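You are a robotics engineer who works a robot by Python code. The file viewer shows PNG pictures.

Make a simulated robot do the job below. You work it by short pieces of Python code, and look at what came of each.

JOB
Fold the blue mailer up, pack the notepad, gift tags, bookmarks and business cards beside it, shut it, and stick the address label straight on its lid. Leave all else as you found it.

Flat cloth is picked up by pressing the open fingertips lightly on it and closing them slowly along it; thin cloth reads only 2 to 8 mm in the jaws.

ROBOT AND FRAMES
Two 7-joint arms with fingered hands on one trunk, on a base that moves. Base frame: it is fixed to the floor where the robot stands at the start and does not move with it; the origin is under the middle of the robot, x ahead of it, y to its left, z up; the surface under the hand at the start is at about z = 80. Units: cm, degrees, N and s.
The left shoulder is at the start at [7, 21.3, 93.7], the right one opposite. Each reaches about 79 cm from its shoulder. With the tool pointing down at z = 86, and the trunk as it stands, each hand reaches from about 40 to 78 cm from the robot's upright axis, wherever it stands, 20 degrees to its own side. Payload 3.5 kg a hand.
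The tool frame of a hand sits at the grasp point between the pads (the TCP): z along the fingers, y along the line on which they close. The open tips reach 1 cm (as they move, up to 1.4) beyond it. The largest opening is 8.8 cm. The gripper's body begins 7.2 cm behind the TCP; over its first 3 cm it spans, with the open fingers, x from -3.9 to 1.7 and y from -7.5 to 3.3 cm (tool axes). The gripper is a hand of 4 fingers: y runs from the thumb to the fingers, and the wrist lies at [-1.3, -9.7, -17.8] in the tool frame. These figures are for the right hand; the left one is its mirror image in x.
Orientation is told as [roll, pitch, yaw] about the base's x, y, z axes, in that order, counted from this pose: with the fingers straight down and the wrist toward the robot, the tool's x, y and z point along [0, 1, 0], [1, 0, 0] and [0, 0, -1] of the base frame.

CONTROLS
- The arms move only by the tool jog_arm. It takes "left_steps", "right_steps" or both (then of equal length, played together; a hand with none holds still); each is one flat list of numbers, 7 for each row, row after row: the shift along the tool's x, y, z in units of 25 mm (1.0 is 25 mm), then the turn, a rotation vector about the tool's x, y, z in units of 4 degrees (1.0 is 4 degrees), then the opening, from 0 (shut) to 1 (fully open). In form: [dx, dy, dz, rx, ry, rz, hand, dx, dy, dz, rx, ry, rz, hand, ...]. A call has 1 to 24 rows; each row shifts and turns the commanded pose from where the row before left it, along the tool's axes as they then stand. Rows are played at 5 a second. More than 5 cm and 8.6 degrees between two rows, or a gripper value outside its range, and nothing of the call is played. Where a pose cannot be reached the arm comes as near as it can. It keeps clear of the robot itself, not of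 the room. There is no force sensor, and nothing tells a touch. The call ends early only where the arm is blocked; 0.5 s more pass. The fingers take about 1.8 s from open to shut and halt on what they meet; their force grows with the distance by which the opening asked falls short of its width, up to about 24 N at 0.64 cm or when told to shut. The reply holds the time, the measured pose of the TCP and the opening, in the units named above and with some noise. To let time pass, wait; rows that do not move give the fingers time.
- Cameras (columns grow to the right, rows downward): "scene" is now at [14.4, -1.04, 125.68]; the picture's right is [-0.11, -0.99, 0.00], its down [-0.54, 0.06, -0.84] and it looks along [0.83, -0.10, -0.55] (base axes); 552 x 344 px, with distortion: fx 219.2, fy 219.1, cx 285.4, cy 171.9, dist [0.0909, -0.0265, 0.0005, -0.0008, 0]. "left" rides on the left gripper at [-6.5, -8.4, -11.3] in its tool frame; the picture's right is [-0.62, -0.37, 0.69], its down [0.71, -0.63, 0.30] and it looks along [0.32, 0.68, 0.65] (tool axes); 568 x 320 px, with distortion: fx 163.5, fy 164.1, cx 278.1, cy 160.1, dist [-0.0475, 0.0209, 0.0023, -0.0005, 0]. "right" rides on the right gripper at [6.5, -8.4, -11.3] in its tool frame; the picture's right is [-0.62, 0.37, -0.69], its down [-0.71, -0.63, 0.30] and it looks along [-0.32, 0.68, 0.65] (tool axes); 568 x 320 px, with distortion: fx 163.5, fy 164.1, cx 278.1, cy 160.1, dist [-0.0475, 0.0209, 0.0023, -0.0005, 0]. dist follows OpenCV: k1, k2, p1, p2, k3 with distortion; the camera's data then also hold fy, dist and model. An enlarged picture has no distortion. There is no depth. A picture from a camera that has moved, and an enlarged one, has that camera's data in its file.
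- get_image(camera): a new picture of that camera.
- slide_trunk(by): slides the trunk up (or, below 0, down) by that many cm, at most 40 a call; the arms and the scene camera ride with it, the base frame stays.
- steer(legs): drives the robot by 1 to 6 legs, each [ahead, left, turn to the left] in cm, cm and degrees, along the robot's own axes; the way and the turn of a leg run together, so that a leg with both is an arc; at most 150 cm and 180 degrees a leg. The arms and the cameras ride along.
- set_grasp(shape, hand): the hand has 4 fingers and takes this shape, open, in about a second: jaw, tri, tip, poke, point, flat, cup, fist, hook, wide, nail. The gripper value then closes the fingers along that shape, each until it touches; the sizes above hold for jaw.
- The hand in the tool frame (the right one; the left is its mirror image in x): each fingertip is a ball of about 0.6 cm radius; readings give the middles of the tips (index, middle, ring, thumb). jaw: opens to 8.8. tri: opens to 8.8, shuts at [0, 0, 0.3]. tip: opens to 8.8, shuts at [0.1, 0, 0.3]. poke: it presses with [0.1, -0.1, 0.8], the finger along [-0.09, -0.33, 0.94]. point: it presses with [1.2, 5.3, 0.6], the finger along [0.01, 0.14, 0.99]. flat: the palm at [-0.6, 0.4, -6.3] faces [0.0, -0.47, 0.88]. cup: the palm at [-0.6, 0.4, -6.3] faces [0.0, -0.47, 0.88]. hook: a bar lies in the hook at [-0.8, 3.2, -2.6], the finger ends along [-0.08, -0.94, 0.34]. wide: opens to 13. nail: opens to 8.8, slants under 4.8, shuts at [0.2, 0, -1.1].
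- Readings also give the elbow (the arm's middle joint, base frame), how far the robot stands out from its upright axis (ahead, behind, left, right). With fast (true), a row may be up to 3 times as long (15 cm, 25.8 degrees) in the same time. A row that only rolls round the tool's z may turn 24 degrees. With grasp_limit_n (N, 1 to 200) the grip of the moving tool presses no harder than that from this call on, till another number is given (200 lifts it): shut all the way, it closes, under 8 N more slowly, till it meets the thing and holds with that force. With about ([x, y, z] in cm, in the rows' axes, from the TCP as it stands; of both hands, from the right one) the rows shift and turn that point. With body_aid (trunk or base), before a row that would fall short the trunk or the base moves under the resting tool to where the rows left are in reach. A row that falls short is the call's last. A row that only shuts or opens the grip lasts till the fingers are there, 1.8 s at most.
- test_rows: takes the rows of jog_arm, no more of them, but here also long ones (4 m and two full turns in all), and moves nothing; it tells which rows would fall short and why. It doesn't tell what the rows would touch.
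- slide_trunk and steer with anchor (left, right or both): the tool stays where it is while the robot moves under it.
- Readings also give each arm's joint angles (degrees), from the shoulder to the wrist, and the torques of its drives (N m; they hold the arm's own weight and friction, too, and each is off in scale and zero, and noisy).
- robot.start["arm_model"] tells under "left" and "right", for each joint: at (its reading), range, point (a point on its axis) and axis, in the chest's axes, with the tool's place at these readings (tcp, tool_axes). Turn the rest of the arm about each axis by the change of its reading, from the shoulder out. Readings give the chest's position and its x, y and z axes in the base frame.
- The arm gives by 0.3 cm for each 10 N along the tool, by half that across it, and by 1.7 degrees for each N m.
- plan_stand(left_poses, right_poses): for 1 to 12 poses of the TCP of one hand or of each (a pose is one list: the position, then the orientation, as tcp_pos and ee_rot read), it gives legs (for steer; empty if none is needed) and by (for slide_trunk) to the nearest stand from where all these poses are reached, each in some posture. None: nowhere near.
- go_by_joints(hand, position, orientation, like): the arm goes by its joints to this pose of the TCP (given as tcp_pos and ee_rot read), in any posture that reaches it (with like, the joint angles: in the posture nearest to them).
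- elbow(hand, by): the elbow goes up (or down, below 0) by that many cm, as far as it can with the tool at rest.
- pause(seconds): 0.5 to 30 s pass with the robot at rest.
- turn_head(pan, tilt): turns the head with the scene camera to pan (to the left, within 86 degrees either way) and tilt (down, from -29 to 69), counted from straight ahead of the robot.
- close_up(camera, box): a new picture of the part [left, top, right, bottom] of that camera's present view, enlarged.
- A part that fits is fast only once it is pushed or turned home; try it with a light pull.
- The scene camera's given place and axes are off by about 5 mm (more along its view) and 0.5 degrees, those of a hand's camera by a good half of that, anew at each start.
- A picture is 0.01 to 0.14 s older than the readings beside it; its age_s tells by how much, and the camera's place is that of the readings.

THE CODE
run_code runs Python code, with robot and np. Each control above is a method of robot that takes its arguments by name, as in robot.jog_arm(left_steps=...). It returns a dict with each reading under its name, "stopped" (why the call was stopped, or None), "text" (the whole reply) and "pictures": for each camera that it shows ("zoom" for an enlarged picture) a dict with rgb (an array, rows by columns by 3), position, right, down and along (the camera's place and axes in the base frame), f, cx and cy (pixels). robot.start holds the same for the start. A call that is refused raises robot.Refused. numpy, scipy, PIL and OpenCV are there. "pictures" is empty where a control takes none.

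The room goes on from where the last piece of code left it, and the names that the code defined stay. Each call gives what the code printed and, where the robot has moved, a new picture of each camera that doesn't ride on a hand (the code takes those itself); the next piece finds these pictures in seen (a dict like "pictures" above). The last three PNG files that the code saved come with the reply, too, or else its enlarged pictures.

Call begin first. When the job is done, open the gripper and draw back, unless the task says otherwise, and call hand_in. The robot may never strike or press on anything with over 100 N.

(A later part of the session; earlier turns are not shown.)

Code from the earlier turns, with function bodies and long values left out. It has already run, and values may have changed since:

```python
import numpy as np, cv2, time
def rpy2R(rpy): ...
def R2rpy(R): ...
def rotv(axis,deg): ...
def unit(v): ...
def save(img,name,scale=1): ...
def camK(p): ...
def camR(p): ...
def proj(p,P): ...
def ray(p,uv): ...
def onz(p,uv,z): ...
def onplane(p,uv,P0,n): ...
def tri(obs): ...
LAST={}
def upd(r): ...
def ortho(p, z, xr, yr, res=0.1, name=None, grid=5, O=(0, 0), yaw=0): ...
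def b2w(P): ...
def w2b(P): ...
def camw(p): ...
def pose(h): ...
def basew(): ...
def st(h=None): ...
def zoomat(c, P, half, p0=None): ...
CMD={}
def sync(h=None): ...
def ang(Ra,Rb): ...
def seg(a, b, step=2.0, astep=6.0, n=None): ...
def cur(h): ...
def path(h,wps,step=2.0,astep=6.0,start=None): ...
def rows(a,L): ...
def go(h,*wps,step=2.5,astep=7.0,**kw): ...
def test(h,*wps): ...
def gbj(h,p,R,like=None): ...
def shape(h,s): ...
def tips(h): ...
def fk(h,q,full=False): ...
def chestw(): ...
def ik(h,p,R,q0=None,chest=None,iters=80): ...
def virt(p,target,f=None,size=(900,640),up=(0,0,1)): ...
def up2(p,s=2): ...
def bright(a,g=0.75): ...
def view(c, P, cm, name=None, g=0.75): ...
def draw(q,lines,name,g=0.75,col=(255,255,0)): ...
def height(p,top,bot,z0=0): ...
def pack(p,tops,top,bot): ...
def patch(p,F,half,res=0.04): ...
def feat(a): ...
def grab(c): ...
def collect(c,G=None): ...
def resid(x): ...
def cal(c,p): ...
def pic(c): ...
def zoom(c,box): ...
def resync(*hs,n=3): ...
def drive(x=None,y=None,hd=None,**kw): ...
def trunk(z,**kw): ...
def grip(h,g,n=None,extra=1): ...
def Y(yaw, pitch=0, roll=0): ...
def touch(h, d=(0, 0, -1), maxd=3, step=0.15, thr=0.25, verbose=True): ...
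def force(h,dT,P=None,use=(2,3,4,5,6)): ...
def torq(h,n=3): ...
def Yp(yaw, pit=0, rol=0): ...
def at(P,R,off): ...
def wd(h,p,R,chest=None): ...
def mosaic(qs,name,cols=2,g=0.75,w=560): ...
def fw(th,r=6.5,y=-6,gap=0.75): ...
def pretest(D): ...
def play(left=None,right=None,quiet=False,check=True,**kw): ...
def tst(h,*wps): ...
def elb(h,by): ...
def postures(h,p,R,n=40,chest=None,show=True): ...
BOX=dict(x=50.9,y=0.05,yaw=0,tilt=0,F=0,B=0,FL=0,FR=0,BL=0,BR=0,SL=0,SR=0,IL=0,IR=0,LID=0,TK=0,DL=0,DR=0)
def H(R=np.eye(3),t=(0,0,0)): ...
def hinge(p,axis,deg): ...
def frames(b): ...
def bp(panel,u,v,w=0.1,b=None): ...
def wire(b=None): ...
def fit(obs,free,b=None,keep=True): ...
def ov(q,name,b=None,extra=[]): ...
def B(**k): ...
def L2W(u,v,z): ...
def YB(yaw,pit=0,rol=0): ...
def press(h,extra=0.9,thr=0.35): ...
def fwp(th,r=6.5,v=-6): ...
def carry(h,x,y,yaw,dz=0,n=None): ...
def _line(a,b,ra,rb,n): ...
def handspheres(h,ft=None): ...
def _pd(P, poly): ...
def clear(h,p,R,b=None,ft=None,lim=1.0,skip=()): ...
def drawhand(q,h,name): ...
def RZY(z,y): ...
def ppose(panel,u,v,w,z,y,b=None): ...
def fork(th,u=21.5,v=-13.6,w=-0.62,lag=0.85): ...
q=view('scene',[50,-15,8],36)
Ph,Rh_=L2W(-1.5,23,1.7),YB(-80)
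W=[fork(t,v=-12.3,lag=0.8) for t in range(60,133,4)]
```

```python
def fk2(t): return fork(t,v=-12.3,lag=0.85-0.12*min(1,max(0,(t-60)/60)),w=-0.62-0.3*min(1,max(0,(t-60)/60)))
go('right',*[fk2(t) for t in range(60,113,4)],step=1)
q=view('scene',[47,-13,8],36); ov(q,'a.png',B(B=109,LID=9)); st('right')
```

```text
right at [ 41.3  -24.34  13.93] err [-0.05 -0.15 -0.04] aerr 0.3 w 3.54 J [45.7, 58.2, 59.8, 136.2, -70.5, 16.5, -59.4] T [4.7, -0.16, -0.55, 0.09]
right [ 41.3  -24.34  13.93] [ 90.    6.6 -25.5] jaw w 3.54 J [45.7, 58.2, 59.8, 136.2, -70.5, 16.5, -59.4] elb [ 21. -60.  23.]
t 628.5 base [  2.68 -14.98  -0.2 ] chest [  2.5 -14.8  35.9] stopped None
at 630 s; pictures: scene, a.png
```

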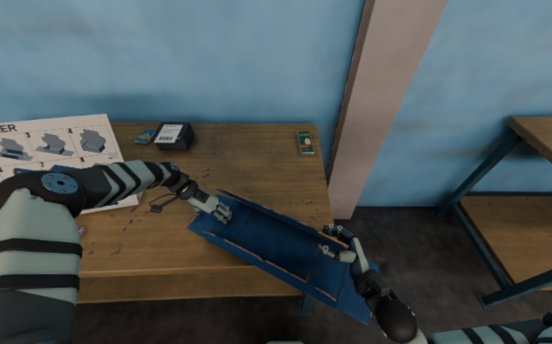

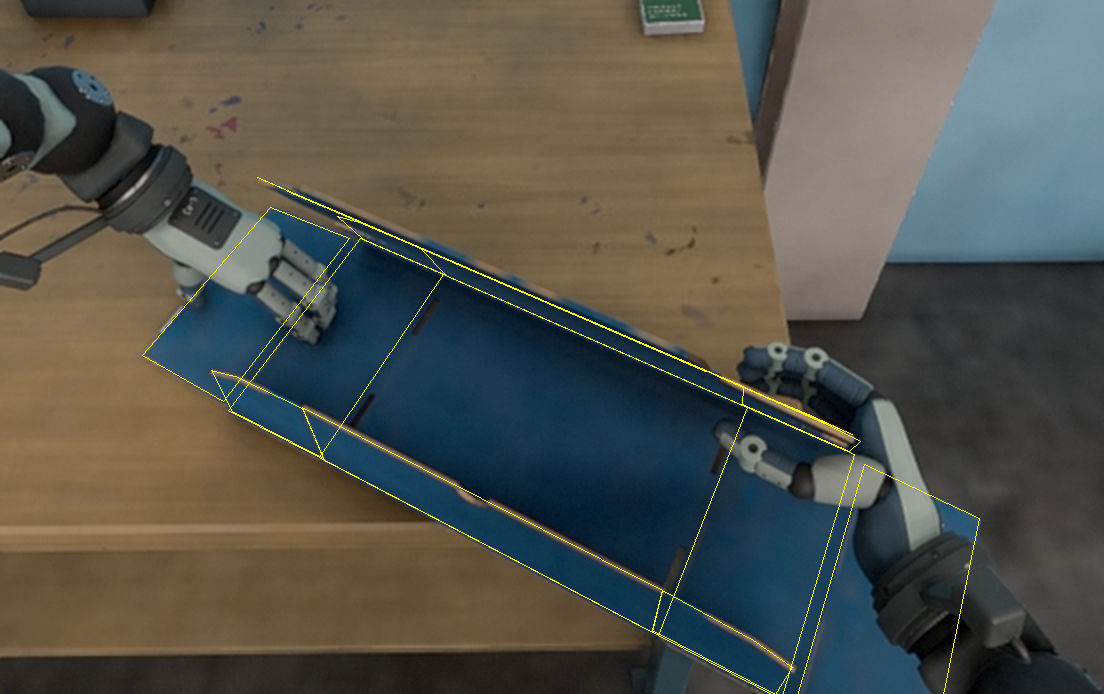

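```python
go('right',*[fk2(t) for t in (116,120,124,128,132)],step=0.7)
q1=view('scene',[47,-13,8],36); ov(q1,'a.png',B(B=127,LID=11)); st('right')
go('right',*[fk2(t) for t in range(128,83,-4)],step=1)
q=view('scene',[47,-13,8],36); ov(q,'b.png',B(B=92,LID=0)); st('right')
```

```text
right at [ 37.38 -22.24  11.3 ] err [-0.13  0.09  0.01] aerr 0.1 w 3.54 J [24.2, 52.2, 72.3, 129.1, -72.5, 0.8, -76.7] T [5.25, 0.11, -0.48, 0.1]
right [ 37.38 -22.24  11.3 ] [ 90.1  -6.4 -25.7] jaw w 3.54 J [24.2, 52.2, 72.3, 129.1, -72.5, 0.8, -76.7] elb [ 17. -58.  17.]
t 634.8 base [  2.68 -14.98  -0.2 ] chest [  2.6 -15.   36.1] stopped None
right at [ 47.38 -27.09  14.93] err [-0.02  0.02 -0.08] aerr 0.3 w 3.48 J [52.1, 69.4, 77.2, 133.0, -36.6, 26.6, -21.7] T [4.02, -0.67, -0.27, 0.0]
right [ 47.38 -27.09  14.93] [ 89.8  22.4 -25.7] jaw w 3.48 J [52.1, 69.4, 77.2, 133.0, -36.6, 26.6, -21.7] elb [ 19. -63.  28.]
t 640.5 base [  2.68 -14.98  -0.2 ] chest [  2.6 -15.   36.1] stopped None
at 642 s; pictures: scene, a.png, b.png
```

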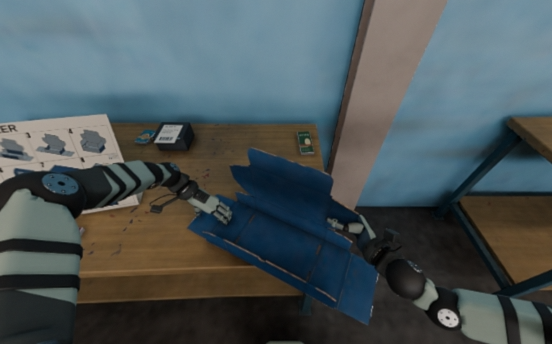

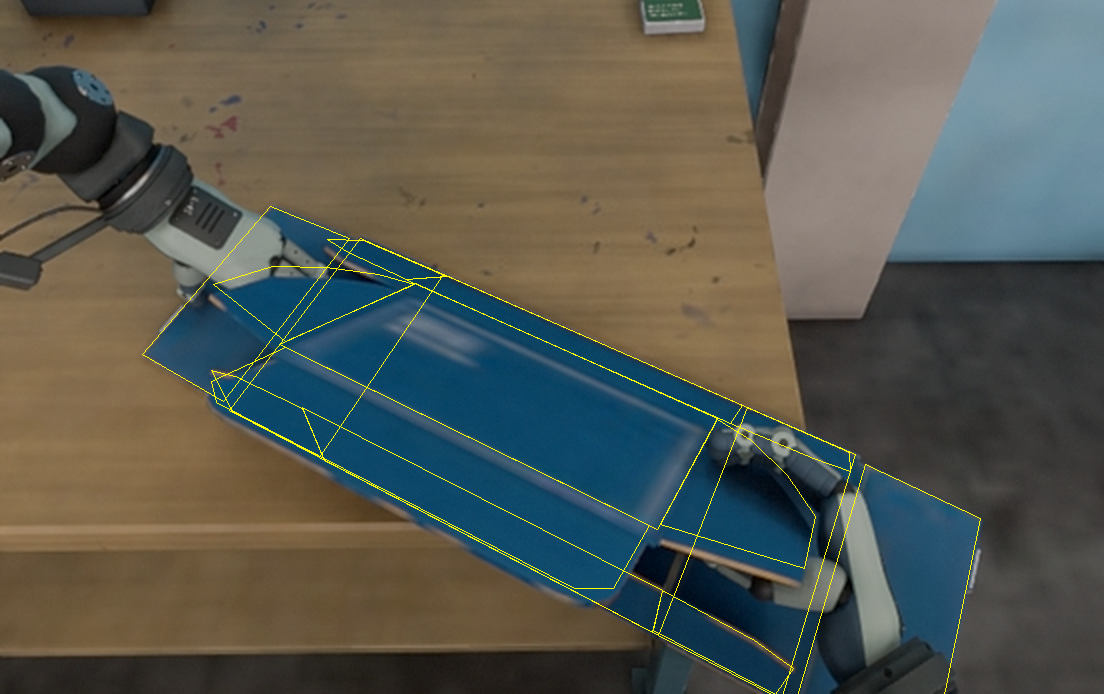

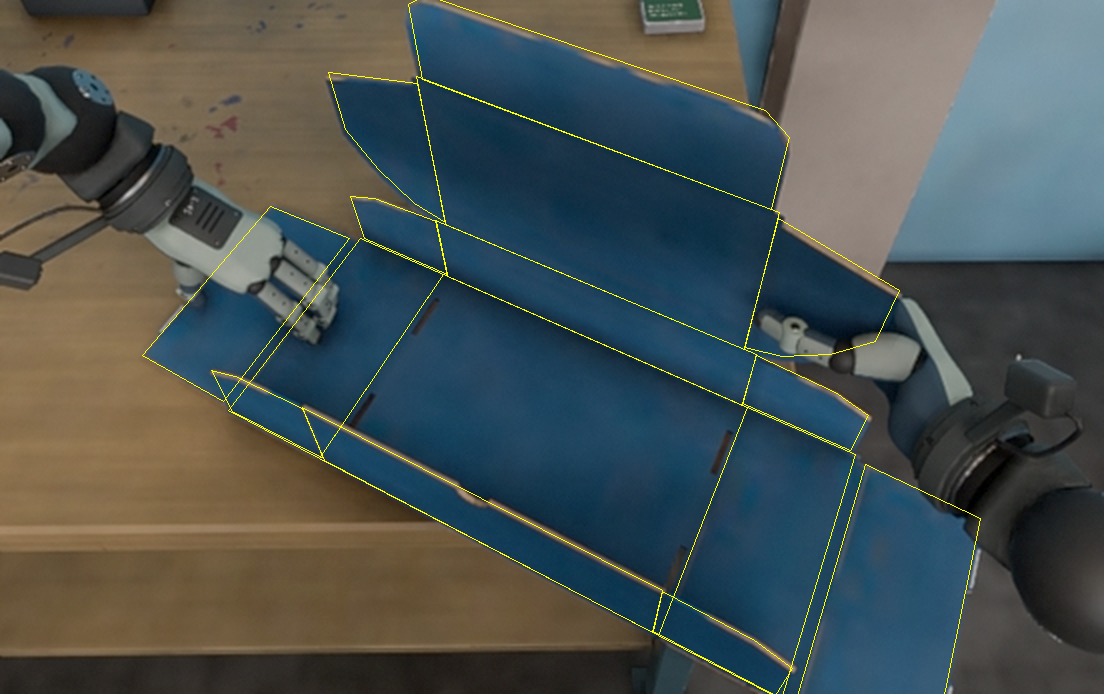

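```python
BOX.update(B=92,LID=0)
p,R=fork(86,v=-24,w=-1.2,lag=0.8)
go('right',(fork(86,v=-12.3,w=-1.2,lag=0.8)[0],),(p,),step=1.5)
Re=YB(90,30)
go('right',(L2W(2,-28,16),YB(90,30)))
shape('right','point'); upd(robot.pause(seconds=1)); print(LAST['right_fingertips']); st('right')
def earpose(h,name,th,R,r=6.5,z=3.8,w=-0.62):
    s=1 if name[1]=='L' else -1; fb=-1 if name[0]=='F' else 1
    P=bp(name,fb*(8.2+z),s*(12.2+r),w,B(**{name:th}))
    return at(P,R,LAST[h+'_fingertips'][0]),R
for nm in('FR','BR'):
    for th in(-10,0,30,60,90,126):
        p,R=earpose('right',nm,th,Re); print(nm,th,round(wd('right',p,R)),clear('right',p,R,B(**{'FR':92,nm:th})))
```

```text
right at [ 42.29 -37.49  14.89] err [ 0.01  0.14 -0.11] aerr 0.4 w 3.48 J [51.1, 92.7, 71.3, 134.1, -35.7, 3.9, -16.6] T [2.85, -0.75, -0.25, 0.05]
right at [ 34.77 -38.09  15.85] err [-0.07  0.06 -0.15] aerr 0.3 w 3.48 J [55.3, 107.4, 98.1, 135.0, 8.7, -29.3, -117.6] T [0.76, -0.7, -0.21, 0.16]
[[1.21, 5.22, -0.03], [-0.81, -0.58, -4.76], [-2.11, -0.82, -5.14], [1.52, 2.52, -2.38]]
right [ 34.8  -38.1   15.84] [ -0.1 -30.1  64.2] point w 0.0 J [55.3, 107.4, 98.1, 135.0, 8.7, -29.3, -117.4] elb [  5. -65.  40.]
t 655.4 base [  2.68 -14.98  -0.2 ] chest [  2.4 -15.   36.6] stopped None
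FR -10 29 {'FR:index': -0.3}
FR 0 29 {'FR:index': -0.0}
FR 30 31 {'FR:index': -0.0}
FR 60 33 {'FR:index': 0.0}
FR 90 34 {'FR:index': 0.0}
FR 126 34 {'FR:index': 0.0}
BR -10 42 {'BR:index': -0.2}
BR 0 41 {'BR:index': 0.0}
BR 30 39 {'BR:index': -0.0}
BR 60 37 {'BR:index': -0.0}
BR 90 36 {'BR:index': 0.0}
BR 126 37 {'BR:index': 0.0}
at 656 s; pictures: scene
```

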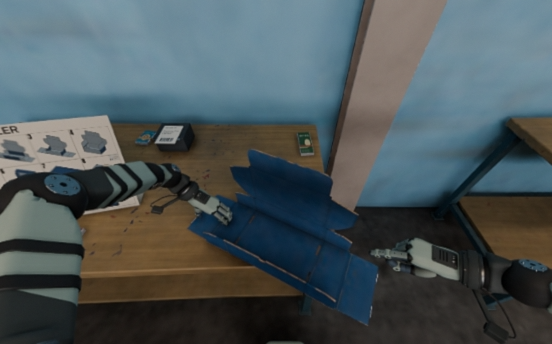

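```python
def foldear(h,nm,R,top=126,look=True):
    p0,_=earpose(h,nm,0,R,w=-2.0)
    W=[(p0+[0,0,7],R),(p0,R)]+[earpose(h,nm,t,R) for t in np.linspace(0,top,22)]
    print(tst(h,*W)); return W
W=foldear('right','FR',Re)
go('right',*W[:2],step=2)
q=view('scene',L2W(0,-15,4),20); ov(q,'a.png')
go('right',*W[2:],step=0.8)
q=view('scene',L2W(0,-15,4),20); ov(q,'b.png',B(FR=126))
go('right',*[earpose('right','FR',t,Re) for t in (118,108,98,88,78,70)],step=1)
q=view('scene',L2W(0,-15,4),20); ov(q,'c.png',B(FR=92)); st('right')
```

```text
(False, 'right hand would fall short: row 4, 5 (row 4: joint 4 at its end (1 is at the shoulder); short by 2.3 cm and 0.0 degrees; another posture of the arm reaches the last pose; with body_aid the robot looks for a place from which the rows are in reach) (of 24)')
Traceback (most recent call last):
  File "code65", line 7, in <module>
    go('right',*W[:2],step=2)
    ~~^^^^^^^^^^^^^^^^^^^^^^^
RuntimeError: NOT MOVED: right hand would fall short: row 6, 7 (row 6: joint 4 at its end (1 is at the shoulder); short by 1.0 cm and 0.0 degrees; another posture of the arm reaches the last pose; with body_aid the robot looks for a place from which the rows are in reach) (of 12)
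at 659 s; pictures: scene
```

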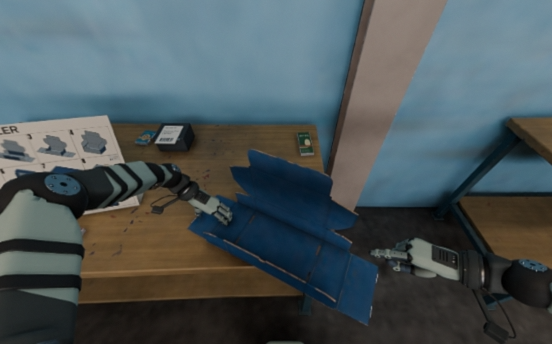

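```python
go('left',(CMD['left'][0]+[0,0,12],),(L2W(-2,10,14),YB(-65)))
drive(x=-3,y=-13,hd=0)
Ph,Rh_=L2W(-0.5,4.5,1.7),YB(-65)
print(clear('left',Ph,Rh_,lim=2), wd('left',Ph,Rh_))
go('left',(Ph+[0,0,12],Rh_),(Ph,))
press('left',0.9)
W=foldear('right','FR',Re)
go('right',*W[:2],step=2)
q=view('scene',L2W(0,-15,4),20); ov(q,'a.png')
go('right',*W[2:],step=0.8)
q=view('scene',L2W(0,-15,4),20); ov(q,'b.png',B(FR=126))
go('right',*[earpose('right','FR',t,Re) for t in (118,108,98,88,78,70)],step=1)
q=view('scene',L2W(0,-15,4),20); ov(q,'c.png',B(FR=92)); st('right')
```

```text
left at [47.84 -2.29 14.03] err [ 0.09 -0.1   0.03] aerr 0.3 w 8.53 J [126.3, 37.3, 35.2, 107.2, 14.9, -31.6, -101.9] T [-2.92, -0.88, -0.22, -0.03]
base [ -2.88 -12.94   0.  ] None
{'base:middle': 0.6, 'base:thumb': 0.8, 'base:ring': 0.8, 'base:index': 0.6, 'table:middle': 0.8, 'table:thumb': 1.0, 'table:ring': 1.0, 'table:index': 0.8} 47.74899740045554
left at [46.81 -7.63  1.68] err [ 0.1   0.16 -0.02] aerr 0.0 w 8.53 J [101.4, 19.9, 39.1, 84.3, 6.3, -26.7, -101.2] T [-2.23, -0.89, -0.12, 0.04]
left press [46.8  -7.86  1.04] F+ [-1.95  1.97 16.01] tipz [0.94 0.87 1.15 0.84]
(True, 'every row is in reach (of 24)')
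right at [ 26.93 -28.83   1.38] err [-0.08  0.21  0.07] aerr 0.1 w 0.0 J [44.3, 83.0, 77.0, 127.1, -9.5, -12.6, -137.9] T [3.5, -0.63, -0.43, 0.04]
right at [ 38.03 -23.57   1.23] err [-0.22  0.08  0.08] aerr 0.1 w 8.07 J [51.5, 64.3, 86.2, 112.5, -0.2, -7.9, -126.1] T [3.35, -0.8, -0.34, 0.03]
right at [ 35.42 -29.04   1.22] err [-0.18  0.13  0.07] aerr 0.1 w 8.07 J [50.8, 74.1, 83.3, 114.2, -2.4, -15.9, -128.4] T [2.31, -0.66, -0.33, 0.16]
right [ 35.42 -29.04   1.22] [  0.  -30.1  64.2] point w 8.07 J [50.8, 74.1, 83.3, 114.2, -2.4, -15.9, -128.4] elb [ 12. -62.  30.]
t 688.2 base [ -2.86 -12.94   0.  ] chest [ -3.1 -13.   36.5] stopped None
at 690 s; pictures: scene, a.png, b.png, c.png
```

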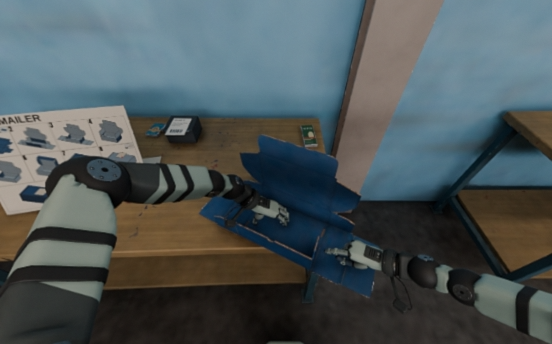

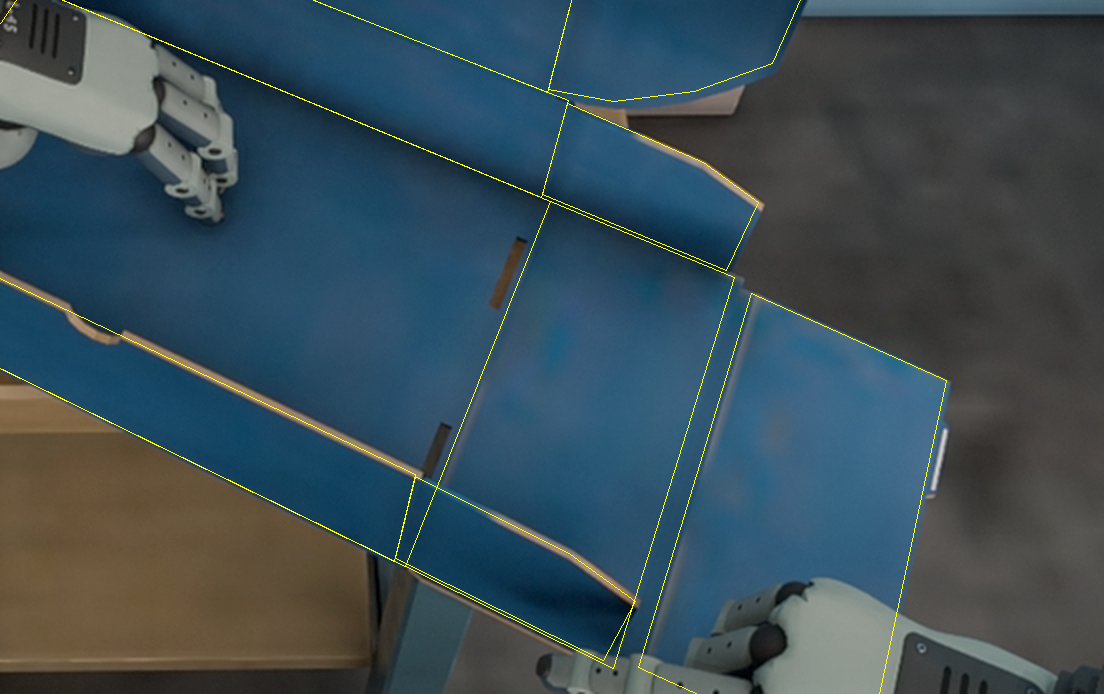

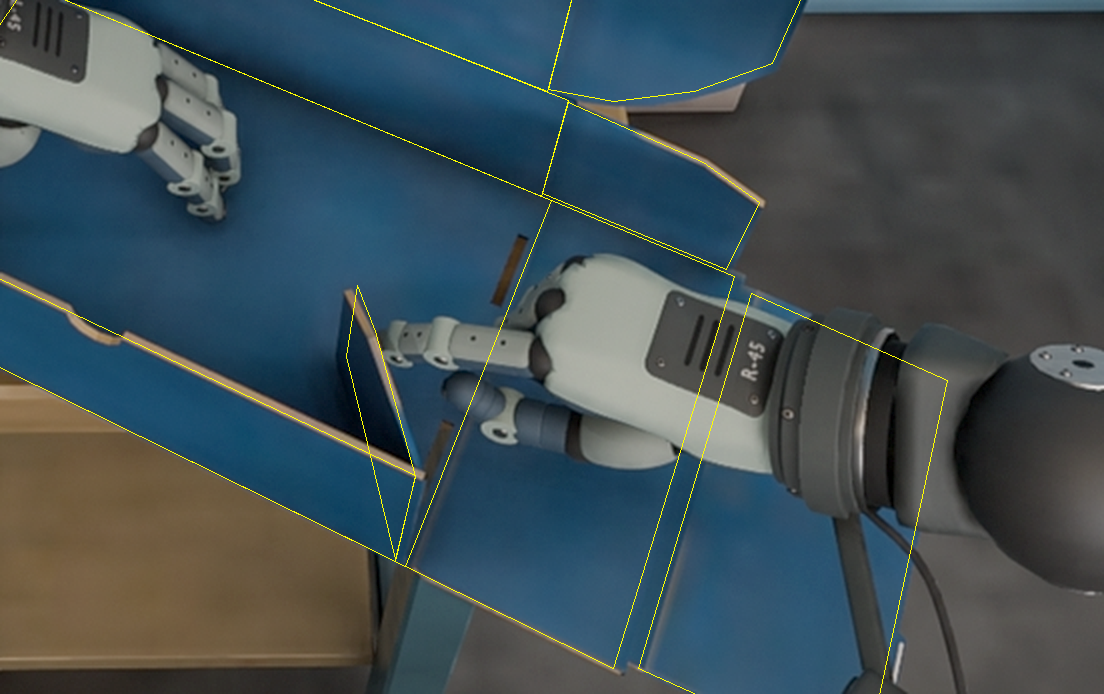

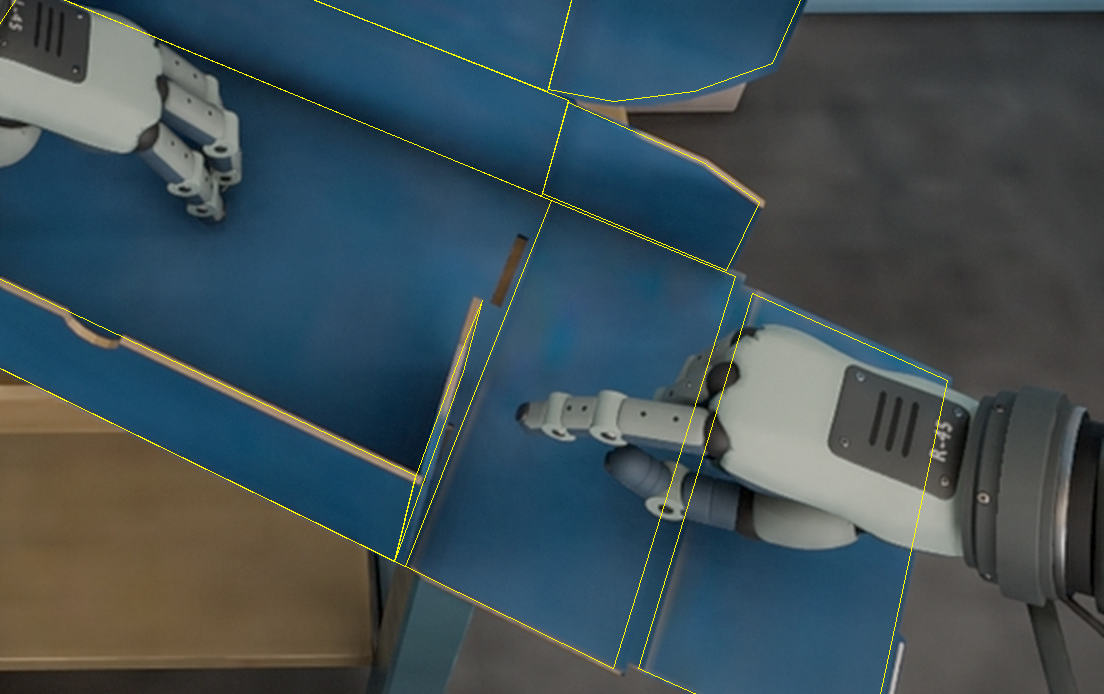

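```python
BOX['FR']=94
def tipat(h,u,v,z,R): return at(L2W(u,v,z),R,LAST[h+'_fingertips'][0]),R
W=[tipat('right',-1,-22.5,4.5,Re),tipat('right',10,-22.5,4.2,Re),earpose('right','BR',0,Re,w=-1.8)]
A=[earpose('right','BR',t,Re) for t in np.linspace(0,124,22)]
print(tst('right',*W,*A))
go('right',*W,step=1.5)
go('right',*A,step=0.8)
q=view('scene',L2W(0,-15,4),20); ov(q,'b.png',B(BR=124))
go('right',*[earpose('right','BR',t,Re) for t in (118,108,98,88,78,70)],step=1)
q=view('scene',L2W(0,-15,4),20); ov(q,'c.png',B(BR=92)); st('right')
```

```text
(True, 'every row is in reach (of 24)')
right at [ 44.91 -37.55   1.43] err [-0.14  0.17  0.1 ] aerr 0.1 w 8.07 J [58.7, 68.3, 86.2, 87.5, 5.1, -37.1, -123.5] T [0.97, -0.75, -0.26, 0.1]
right at [ 41.77 -26.49   1.85] err [-0.5  -0.7   0.79] aerr 2.3 w 0.02 J [52.8, 63.7, 89.8, 103.3, 2.5, -18.3, -123.5] T [4.23, -0.12, 0.59, -0.2]
right at [ 40.75 -31.25   1.55] err [-0.13  0.07  0.15] aerr 0.1 w 0.02 J [53.9, 70.2, 87.3, 103.5, 2.6, -22.8, -124.8] T [1.94, -0.76, -0.26, 0.06]
right [ 40.75 -31.25   1.55] [  0.  -30.1  64.2] point w 0.02 J [53.9, 70.2, 87.3, 103.5, 2.6, -22.8, -124.8] elb [ 14. -61.  29.]
t 707.8 base [ -2.86 -12.94   0.  ] chest [ -2.9 -12.9  36.4] stopped None
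at 709 s; pictures: scene, b.png, c.png
```

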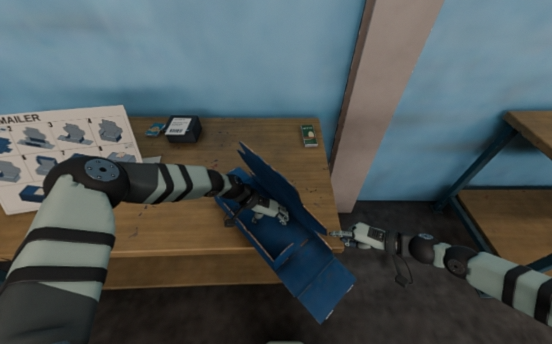

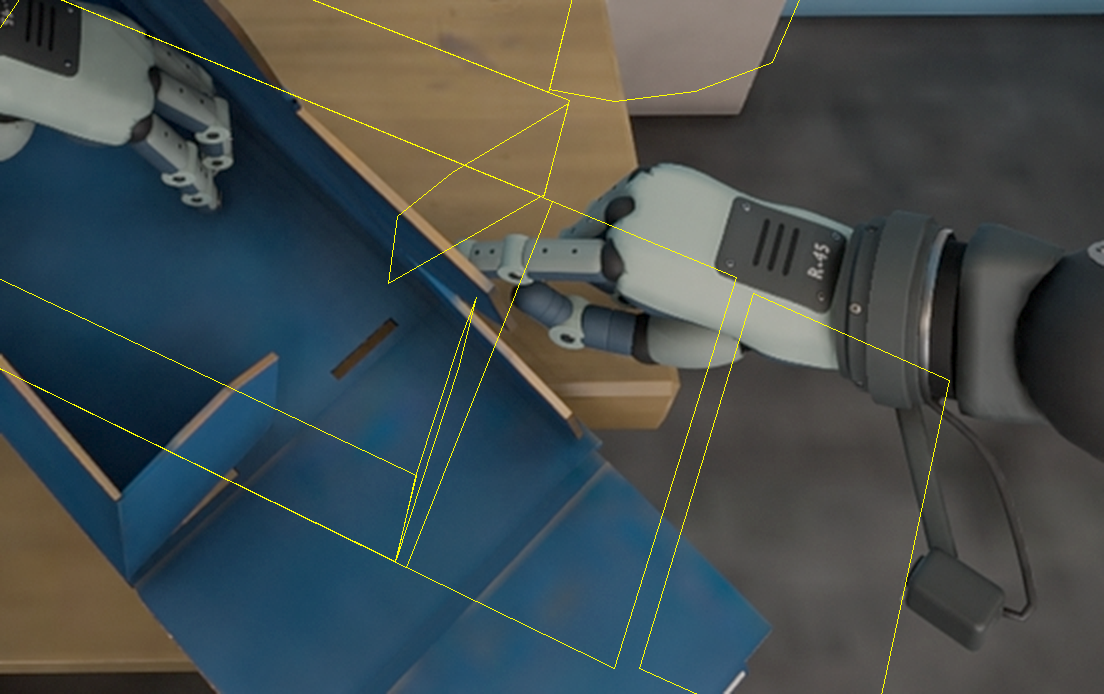

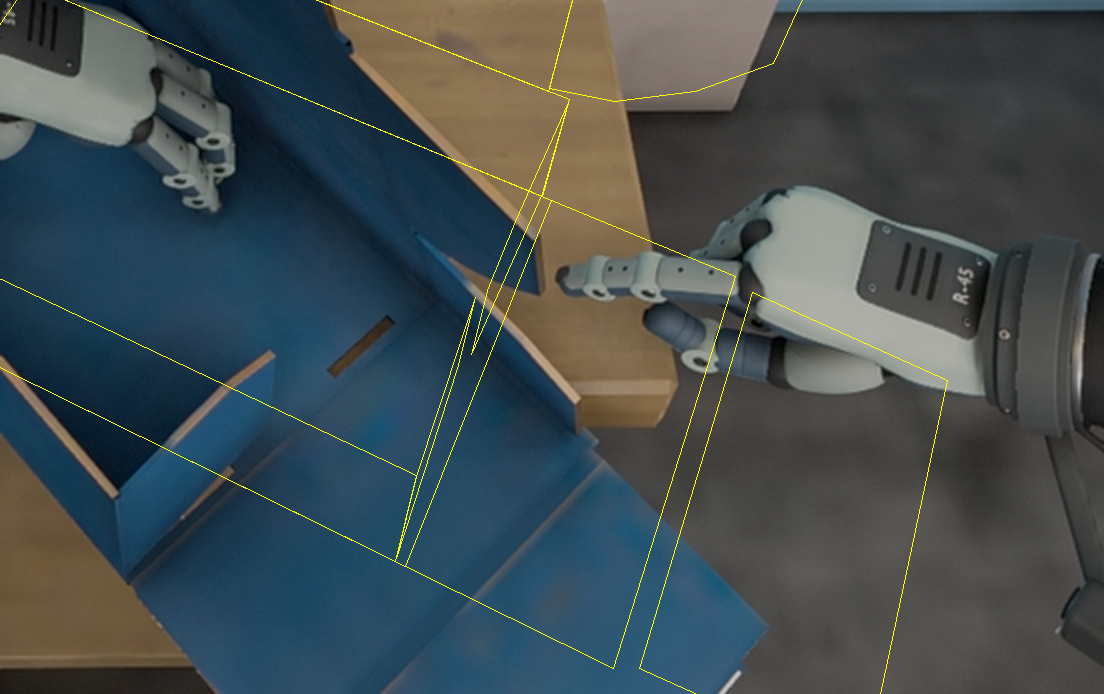

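```python
st()
q=view('scene',[43,-12,8],34,'a.png')
q2=view('right',[38,-27,1],7,'b.png')
q3=view('left',[40,-22,2],12,'c.png')
```

```text
left [47.13 -7.64  1.05] [  0.8  -1.5 -90.5] jaw w 7.47 J [99.7, 20.2, 39.1, 82.9, 4.3, -26.5, -102.1] elb [32. 17. 39.]
right [ 40.75 -31.25   1.55] [  0.  -30.1  64.2] point w 0.02 J [53.9, 70.2, 87.3, 103.5, 2.6, -22.8, -124.8] elb [ 14. -61.  29.]
t 707.8 base [ -2.86 -12.94   0.  ] chest [ -2.9 -12.9  36.4] stopped None
at 715 s; pictures: a.png, b.png, c.png
```

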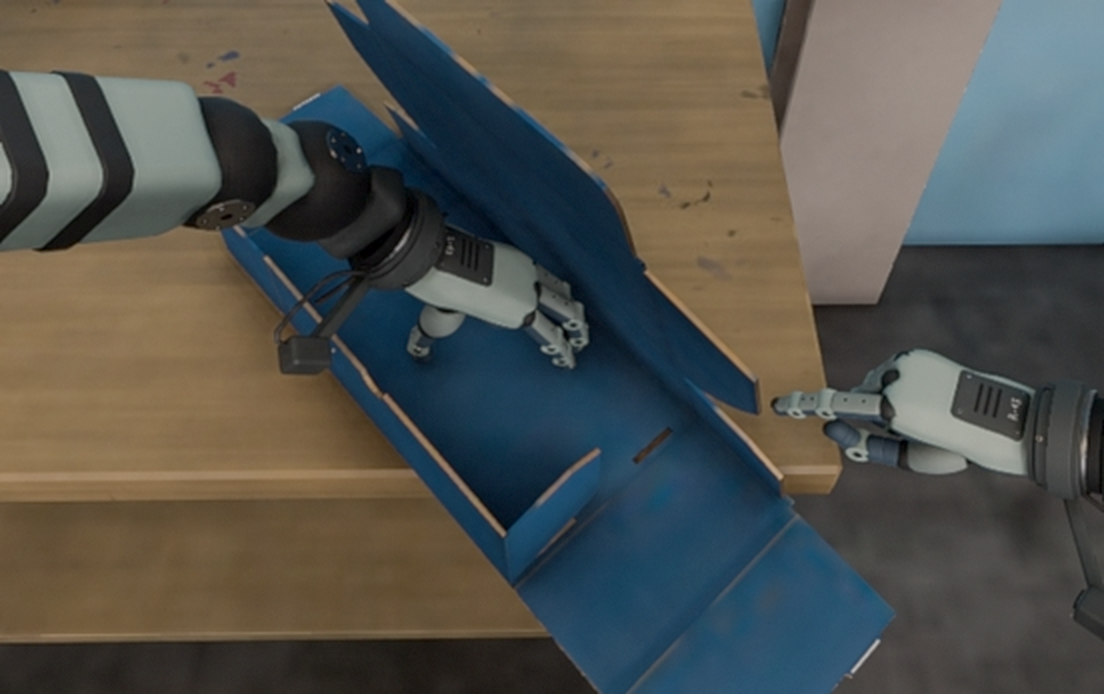

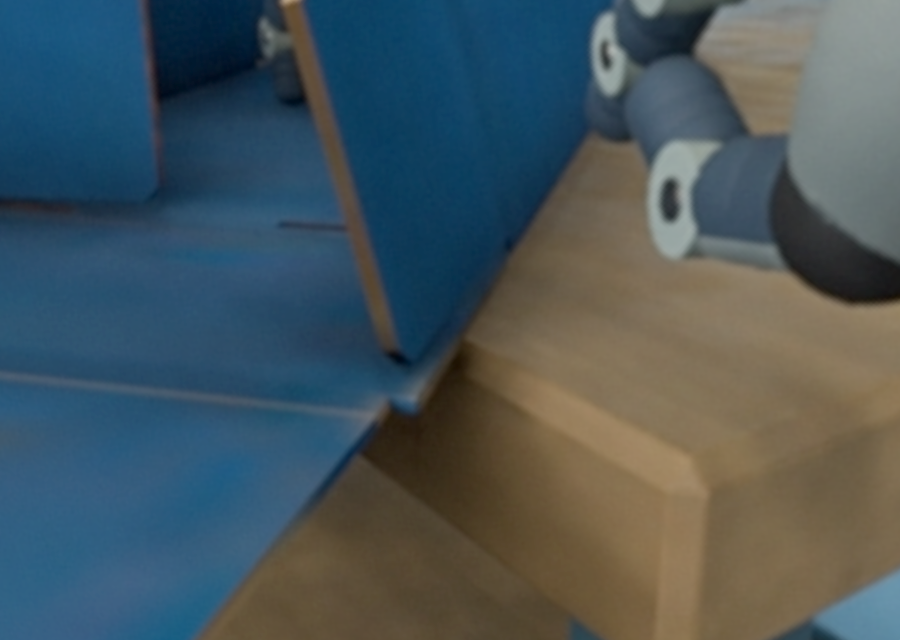

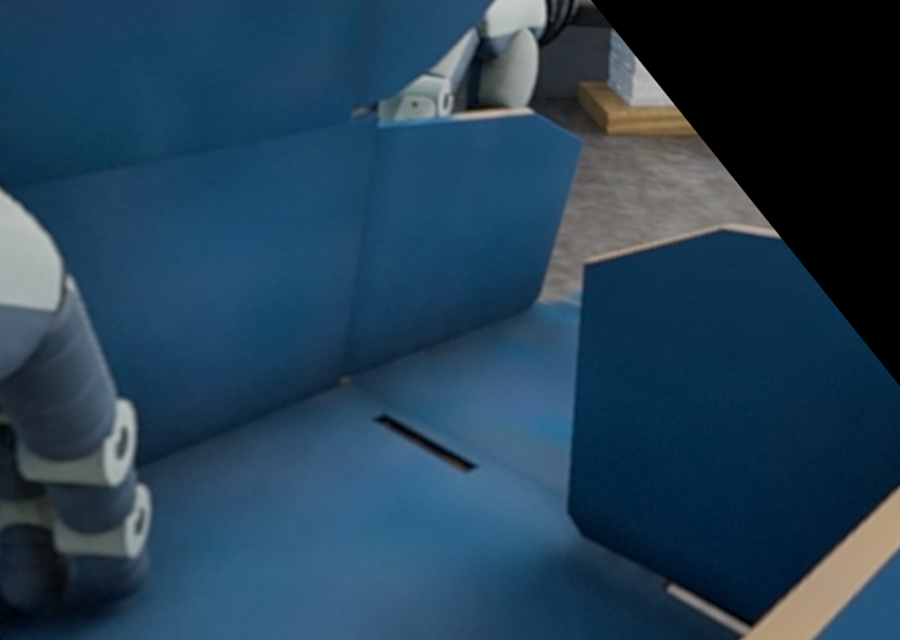

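```python
BOX.update(yaw=-52,x=43.5,y=-12.5)
fit([(q,'IL',7.55,28.95,(339,85)),(q,'IR',7.55,-28.95,(894,612)),(q,'F',-16,-12.2,(505,537)),(q,'F',-8.2,-12.2,(513,586)),(q,'FR',-14.3,-20,(598,451)),(q,'DR',29,-18.45,(758,381)),(q,'BR',14.3,-20,(781,479)),(q,'LID',31.9,-11.35,(642,266)),(q,'F',-16,12.2,(265,258)),(q,'BL',14.3,20,(386,104))],['x','y','yaw','F','FR','B','LID','BR'])
ov(q,'a.png'); print(clear('left',*pose('left'),lim=2))
Re=YB(90,15)
for th in(0,30,60,90,126):
    p,R=earpose('right','BR',th,Re,z=1.4); print(th,round(wd('right',p,R)),clear('right',p,R,B(BR=th)))
```

```text
{'x': 46.44, 'y': -7.47, 'yaw': -47.34, 'F': 89.52, 'FR': 94.45, 'B': 103.47, 'LID': 2.37, 'BR': 3.86} res [2.2 4.4 0.4 3.2 1.9 1.7 0.1 0.8 2.3 2.6]
{'base:middle': 0.1, 'base:thumb': 0.1, 'base:ring': 0.4, 'base:index': 0.1, 'B:palm': 1.6, 'B:ring': 1.3, 'LID:palm': 1.3, 'LID:ring': 1.4, 'table:middle': 0.3, 'table:thumb': 0.3, 'table:ring': 0.6, 'table:index': 0.3}
0 32 {'BR:index': 0.0, 'SR:index': 0.9}
30 31 {'BR:index': 0.0, 'SR:index': 0.0}
60 31 {'BR:index': -0.0, 'SR:thumb': 1.0, 'SR:index': -0.6, 'IR:thumb': 0.9}
90 32 {'base:index': -0.4, 'BR:index': 0.0, 'SR:middle': 1.0, 'SR:thumb': 0.6, 'SR:index': -0.6, 'IR:thumb': 0.9, 'table:index': 0.1}
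126 34 {'base:thumb': 0.9, 'base:index': -0.7, 'B:palm': 0.8, 'B:ring': 0.6, 'BR:palm': 0.8, 'BR:ring': 0.6, 'BR:index': -0.0, 'SR:thumb': 0.8, 'table:index': -0.5}
at 715 s; pictures: a.png
```

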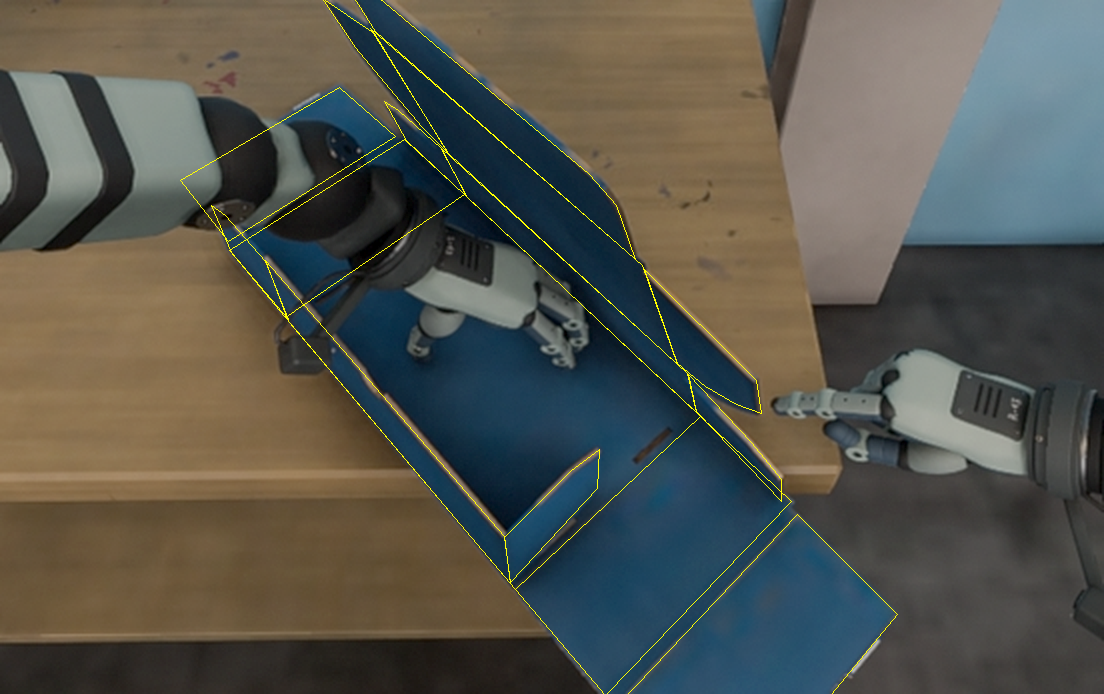

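```python
go('right',(CMD['right'][0]+[0,-6,3],),(CMD['right'][0]+[0,-10,14],))
go('left',(CMD['left'][0]+[0,0,2.6],))
r=upd(robot.steer(legs=[[1,14,-22]],anchor='left')); print(basew(),r['stopped']); resync(); st()
upd(robot.turn_head(pan=5,tilt=52))
Ph,Rh_=L2W(-1.5,4.5,1.7),YB(-65)
print(clear('left',Ph,Rh_,lim=2), wd('left',Ph,Rh_))
go('left',(Ph+[0,0,1.5],Rh_),(Ph,),step=1,astep=4)
press('left',1.2)
q=view('scene',L2W(0,-3,8),34); ov(q,'a.png')
```

```text
right at [ 40.63 -41.14  15.64] err [-0.25  0.18  0.24] aerr 0.1 w 0.02 J [72.8, 88.7, 93.1, 107.6, 21.3, -38.9, -117.0] T [0.26, -0.73, -0.24, 0.08]
left at [46.64 -7.63  2.73] err [-0.07  0.16  0.08] aerr 0.1 w 8.02 J [103.3, 20.3, 38.7, 86.0, 6.2, -26.7, -100.4] T [-2.65, -0.77, -0.2, -0.01]
[  0.69   0.29 -21.6 ] None
left [46.59 -7.57  2.67] [ -0.1   0.3 -90.5] jaw w 8.02 J [107.3, 34.1, 37.8, 107.2, 9.0, -2.8, -89.9] elb [44. 22. 42.]
right [ 30.84 -41.92  15.41] [  0.1 -30.   42.4] point w 0.02 J [73.0, 88.9, 93.3, 107.7, 21.5, -39.0, -116.9] elb [ -9. -51.  35.]
t 728.6 base [  0.68   0.28 -21.6 ] chest [ 0.6  0.3 36.2] stopped None
{'base:middle': 0.5, 'base:thumb': 0.7, 'base:ring': 0.9, 'base:index': 0.6, 'table:middle': 0.7, 'table:thumb': 0.9, 'table:ring': 1.1, 'table:index': 0.8} 44.00850741446493
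left at [48.59 -3.2   1.71] err [-0.14  0.12  0.01] aerr 0.2 w 8.02 J [107.6, 33.8, 31.0, 96.2, 5.0, -26.3, -110.3] T [-1.57, -0.81, -0.11, 0.0]
left press [48.86 -3.51  0.95] F+ [-2.51  3.67 22.99] tipz [0.88 0.79 1.16 0.76]
at 740 s; pictures: scene, a.png
```

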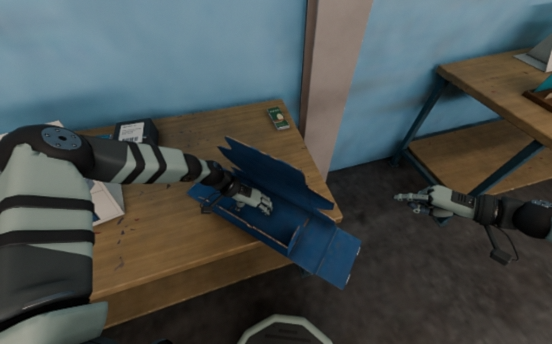

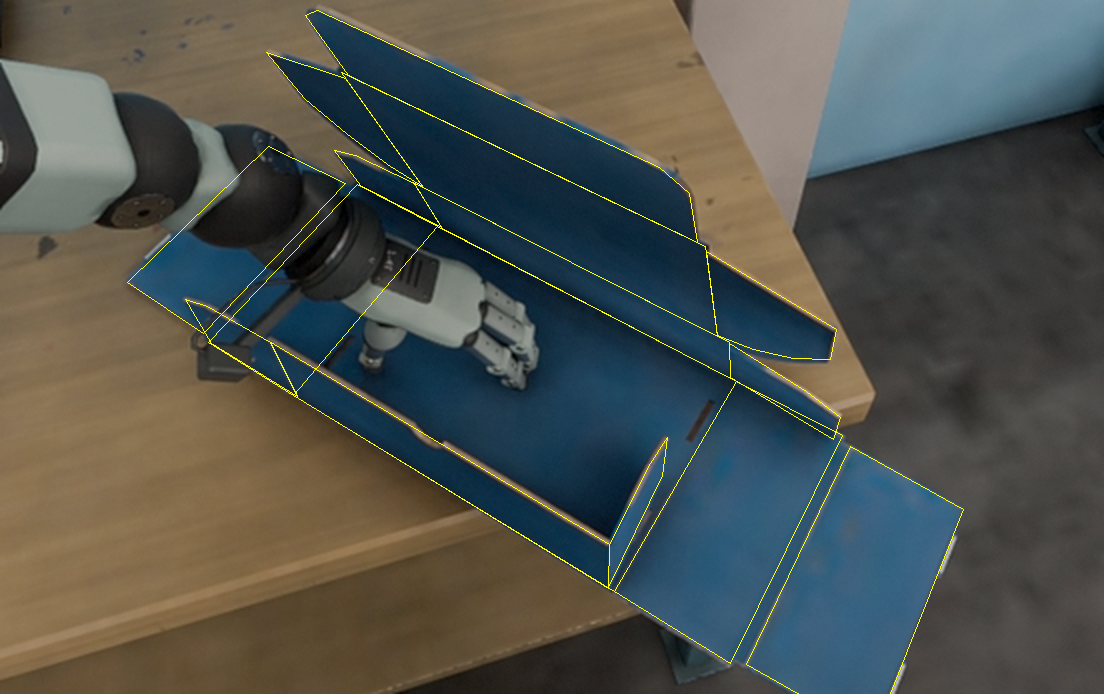

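```python
Rl=YB(60,40)
def lidin(th,u=23.5,v=-13): return at(bp('LID',u,v,0.82,B(B=th,LID=0)),Rl,LAST['right_fingertips'][0]),Rl
for t in(115,104,78): print(clear('right',*lidin(t),B(B=min(t,104),LID=0)),wd('right',*lidin(t)))
go('right',(lidin(116,v=-25)[0],Rl),lidin(116),step=2)
go('right',*[lidin(t) for t in range(112,75,-4)],step=1)
q=view('scene',L2W(0,-3,8),34); ov(q,'a.png',B(B=79,LID=-4))
go('right',*[lidin(t) for t in range(80,109,4)],step=1)
q=view('scene',L2W(0,-3,8),34); ov(q,'b.png',B(B=90,LID=0))
```

```text
{} 25.360834647837358
{'DR:middle': 0.0, 'DR:ring': 0.1, 'DR:index': 0.0} 26.146001656478273
{'DR:middle': 0.3, 'DR:ring': 0.0, 'DR:index': 0.0} 30.627010257813783
Traceback (most recent call last):
  File "code71", line 5, in <module>
    go('right',(lidin(116,v=-25)[0],Rl),lidin(116),step=2)
    ~~^^^^^^^^^^^^^^^^^^^^^^^^^^^^^^^^^^^^^^^^^^^^^^^^^^^^
RuntimeError: NOT MOVED: right hand would fall short: row 9 (row 9: joint 4 at its end (1 is at the shoulder); short by 1.8 cm and 3.0 degrees; another posture of the arm reaches the last pose; with body_aid the robot looks for a place from which the rows are in reach) (of 15)
at 742 s; pictures: scene
```

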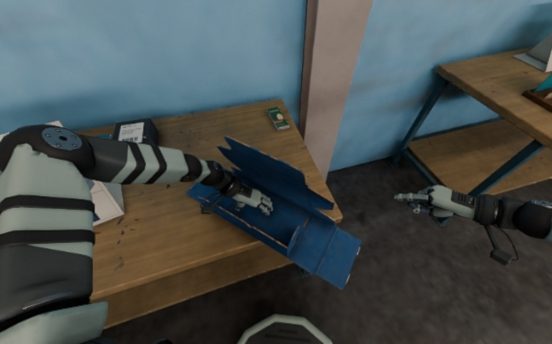

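```python
Rl=YB(75,55)
def lidin(th,u=24,v=-15): return at(bp('LID',u,v,0.82,B(B=th,LID=0)),Rl,LAST['right_fingertips'][0]),Rl
for t in(115,104,78): print(clear('right',*lidin(t),B(B=min(t,104),LID=0)),wd('right',*lidin(t)))
go('right',(lidin(113,v=-22)[0],Rl),lidin(113),step=2)
go('right',*[lidin(t) for t in range(110,75,-4)],step=1)
q=view('scene',L2W(0,-3,8),34); ov(q,'a.png',B(B=79,LID=-4))
go('right',*[lidin(t) for t in range(80,109,4)],step=1)
q=view('scene',L2W(0,-3,8),34); ov(q,'b.png',B(B=90,LID=0))
```

```text
{} 31.526924606940565
{'DR:middle': 0.4, 'DR:index': 0.0} 32.46997210217633
{'DR:middle': 0.4, 'DR:index': 0.0} 37.32885931150526
right at [ 34.16 -21.22  10.29] err [-0.03 -0.12  0.28] aerr 0.4 w 0.02 J [48.3, 64.6, 70.6, 126.5, -42.7, -3.5, -135.8] T [3.87, -0.74, -0.43, 0.01]
right at [ 40.4  -28.09  11.47] err [-0.18 -0.07  0.12] aerr 0.1 w 8.06 J [58.3, 64.7, 74.1, 112.4, -35.9, -9.5, -118.2] T [2.35, -0.95, -0.18, 0.08]
right at [ 34.87 -22.21  10.87] err [-0.21 -0.18  0.3 ] aerr 0.1 w 0.0 J [49.6, 65.1, 71.7, 125.1, -41.6, -4.2, -132.9] T [3.76, -0.72, -0.31, 0.06]
at 760 s; pictures: scene, a.png, b.png
```

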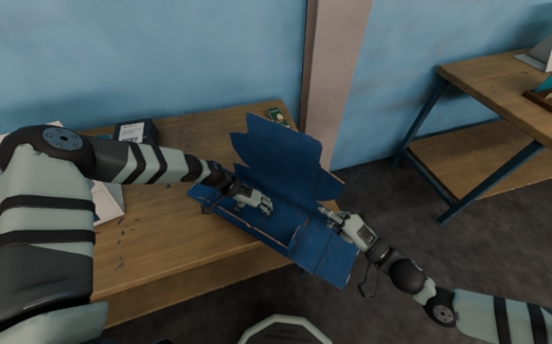

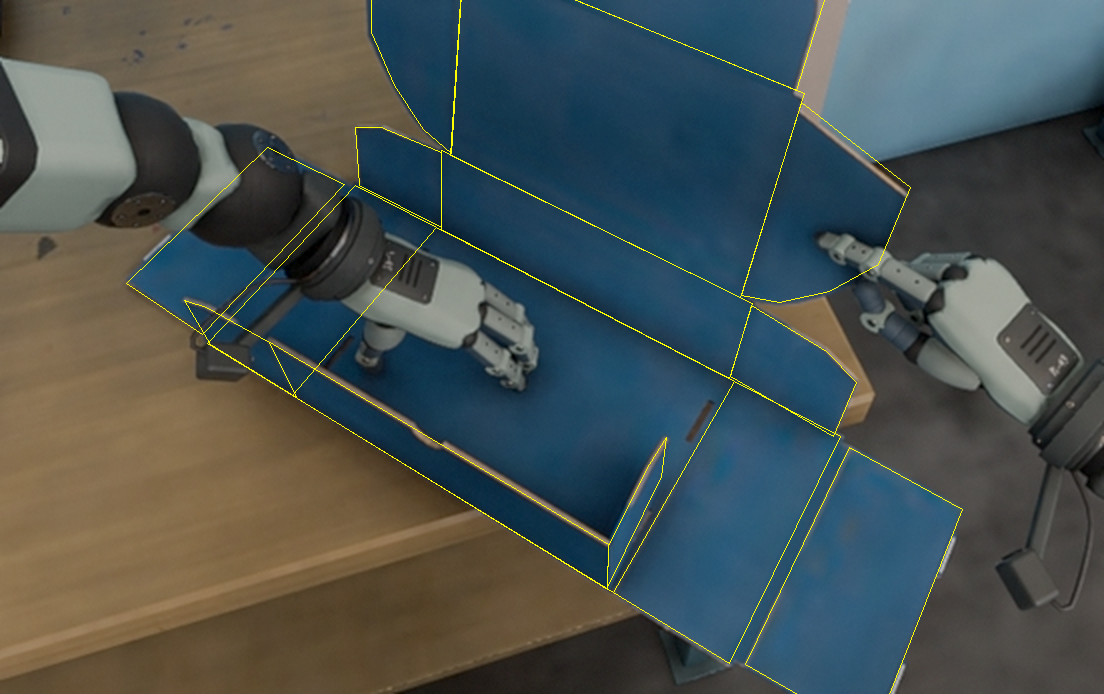

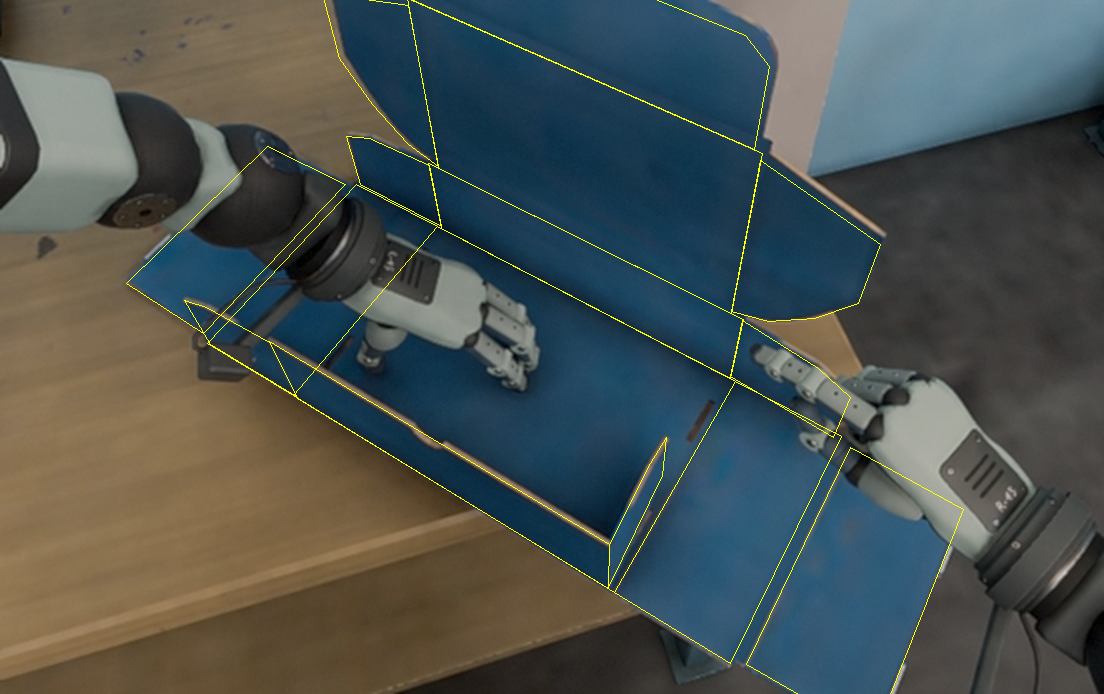

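```python
BOX.update(B=89,LID=0,BR=2)
Re=YB(90,18)
for th in(0,30,60,90,124):
    p,R=earpose('right','BR',th,Re,z=1.3); print(th,round(wd('right',p,R)),clear('right',p,R,B(BR=th),lim=0.6))
W=[(CMD['right'][0]+L2W(0,-9,0)-L2W(0,0,0),),tipat('right',10,-23,5,Re),earpose('right','BR',0,Re,z=1.3,w=-1.6)]
go('right',*W,step=1.5)
T0=torq('right',1)
for t in (0,6,12,20,30):
    go('right',earpose('right','BR',t,Re,z=1.3),step=0.5,quiet=True)
    F=force('right',np.array(LAST['right_joint torques'])-T0,tips('right')[0]); print(t,F,LAST['right_fingertips'][0])
    if np.linalg.norm(F[:2])>6: break
q=view('scene',L2W(0,-15,4),20); ov(q,'a.png',B(BR=t))
```

```text
0 41 {'BR:index': -0.1}
30 38 {'BR:index': -0.0}
60 36 {'BR:index': -0.0}
90 36 {'BR:index': -0.0}
124 38 {'BR:index': -0.0}
right at [ 36.53 -31.82  -0.03] err [-0.   -0.1   0.24] aerr 0.2 w 0.0 J [66.3, 63.2, 79.5, 102.6, 13.3, -11.8, -120.8] T [1.75, -0.76, -0.18, 0.03]
0 [-2.09 -1.88  1.7 ] [1.2, 5.28, -0.01]
6 [-4.2  -4.58  3.96] [1.2, 5.28, -0.01]
at 772 s; pictures: scene, a.png
```

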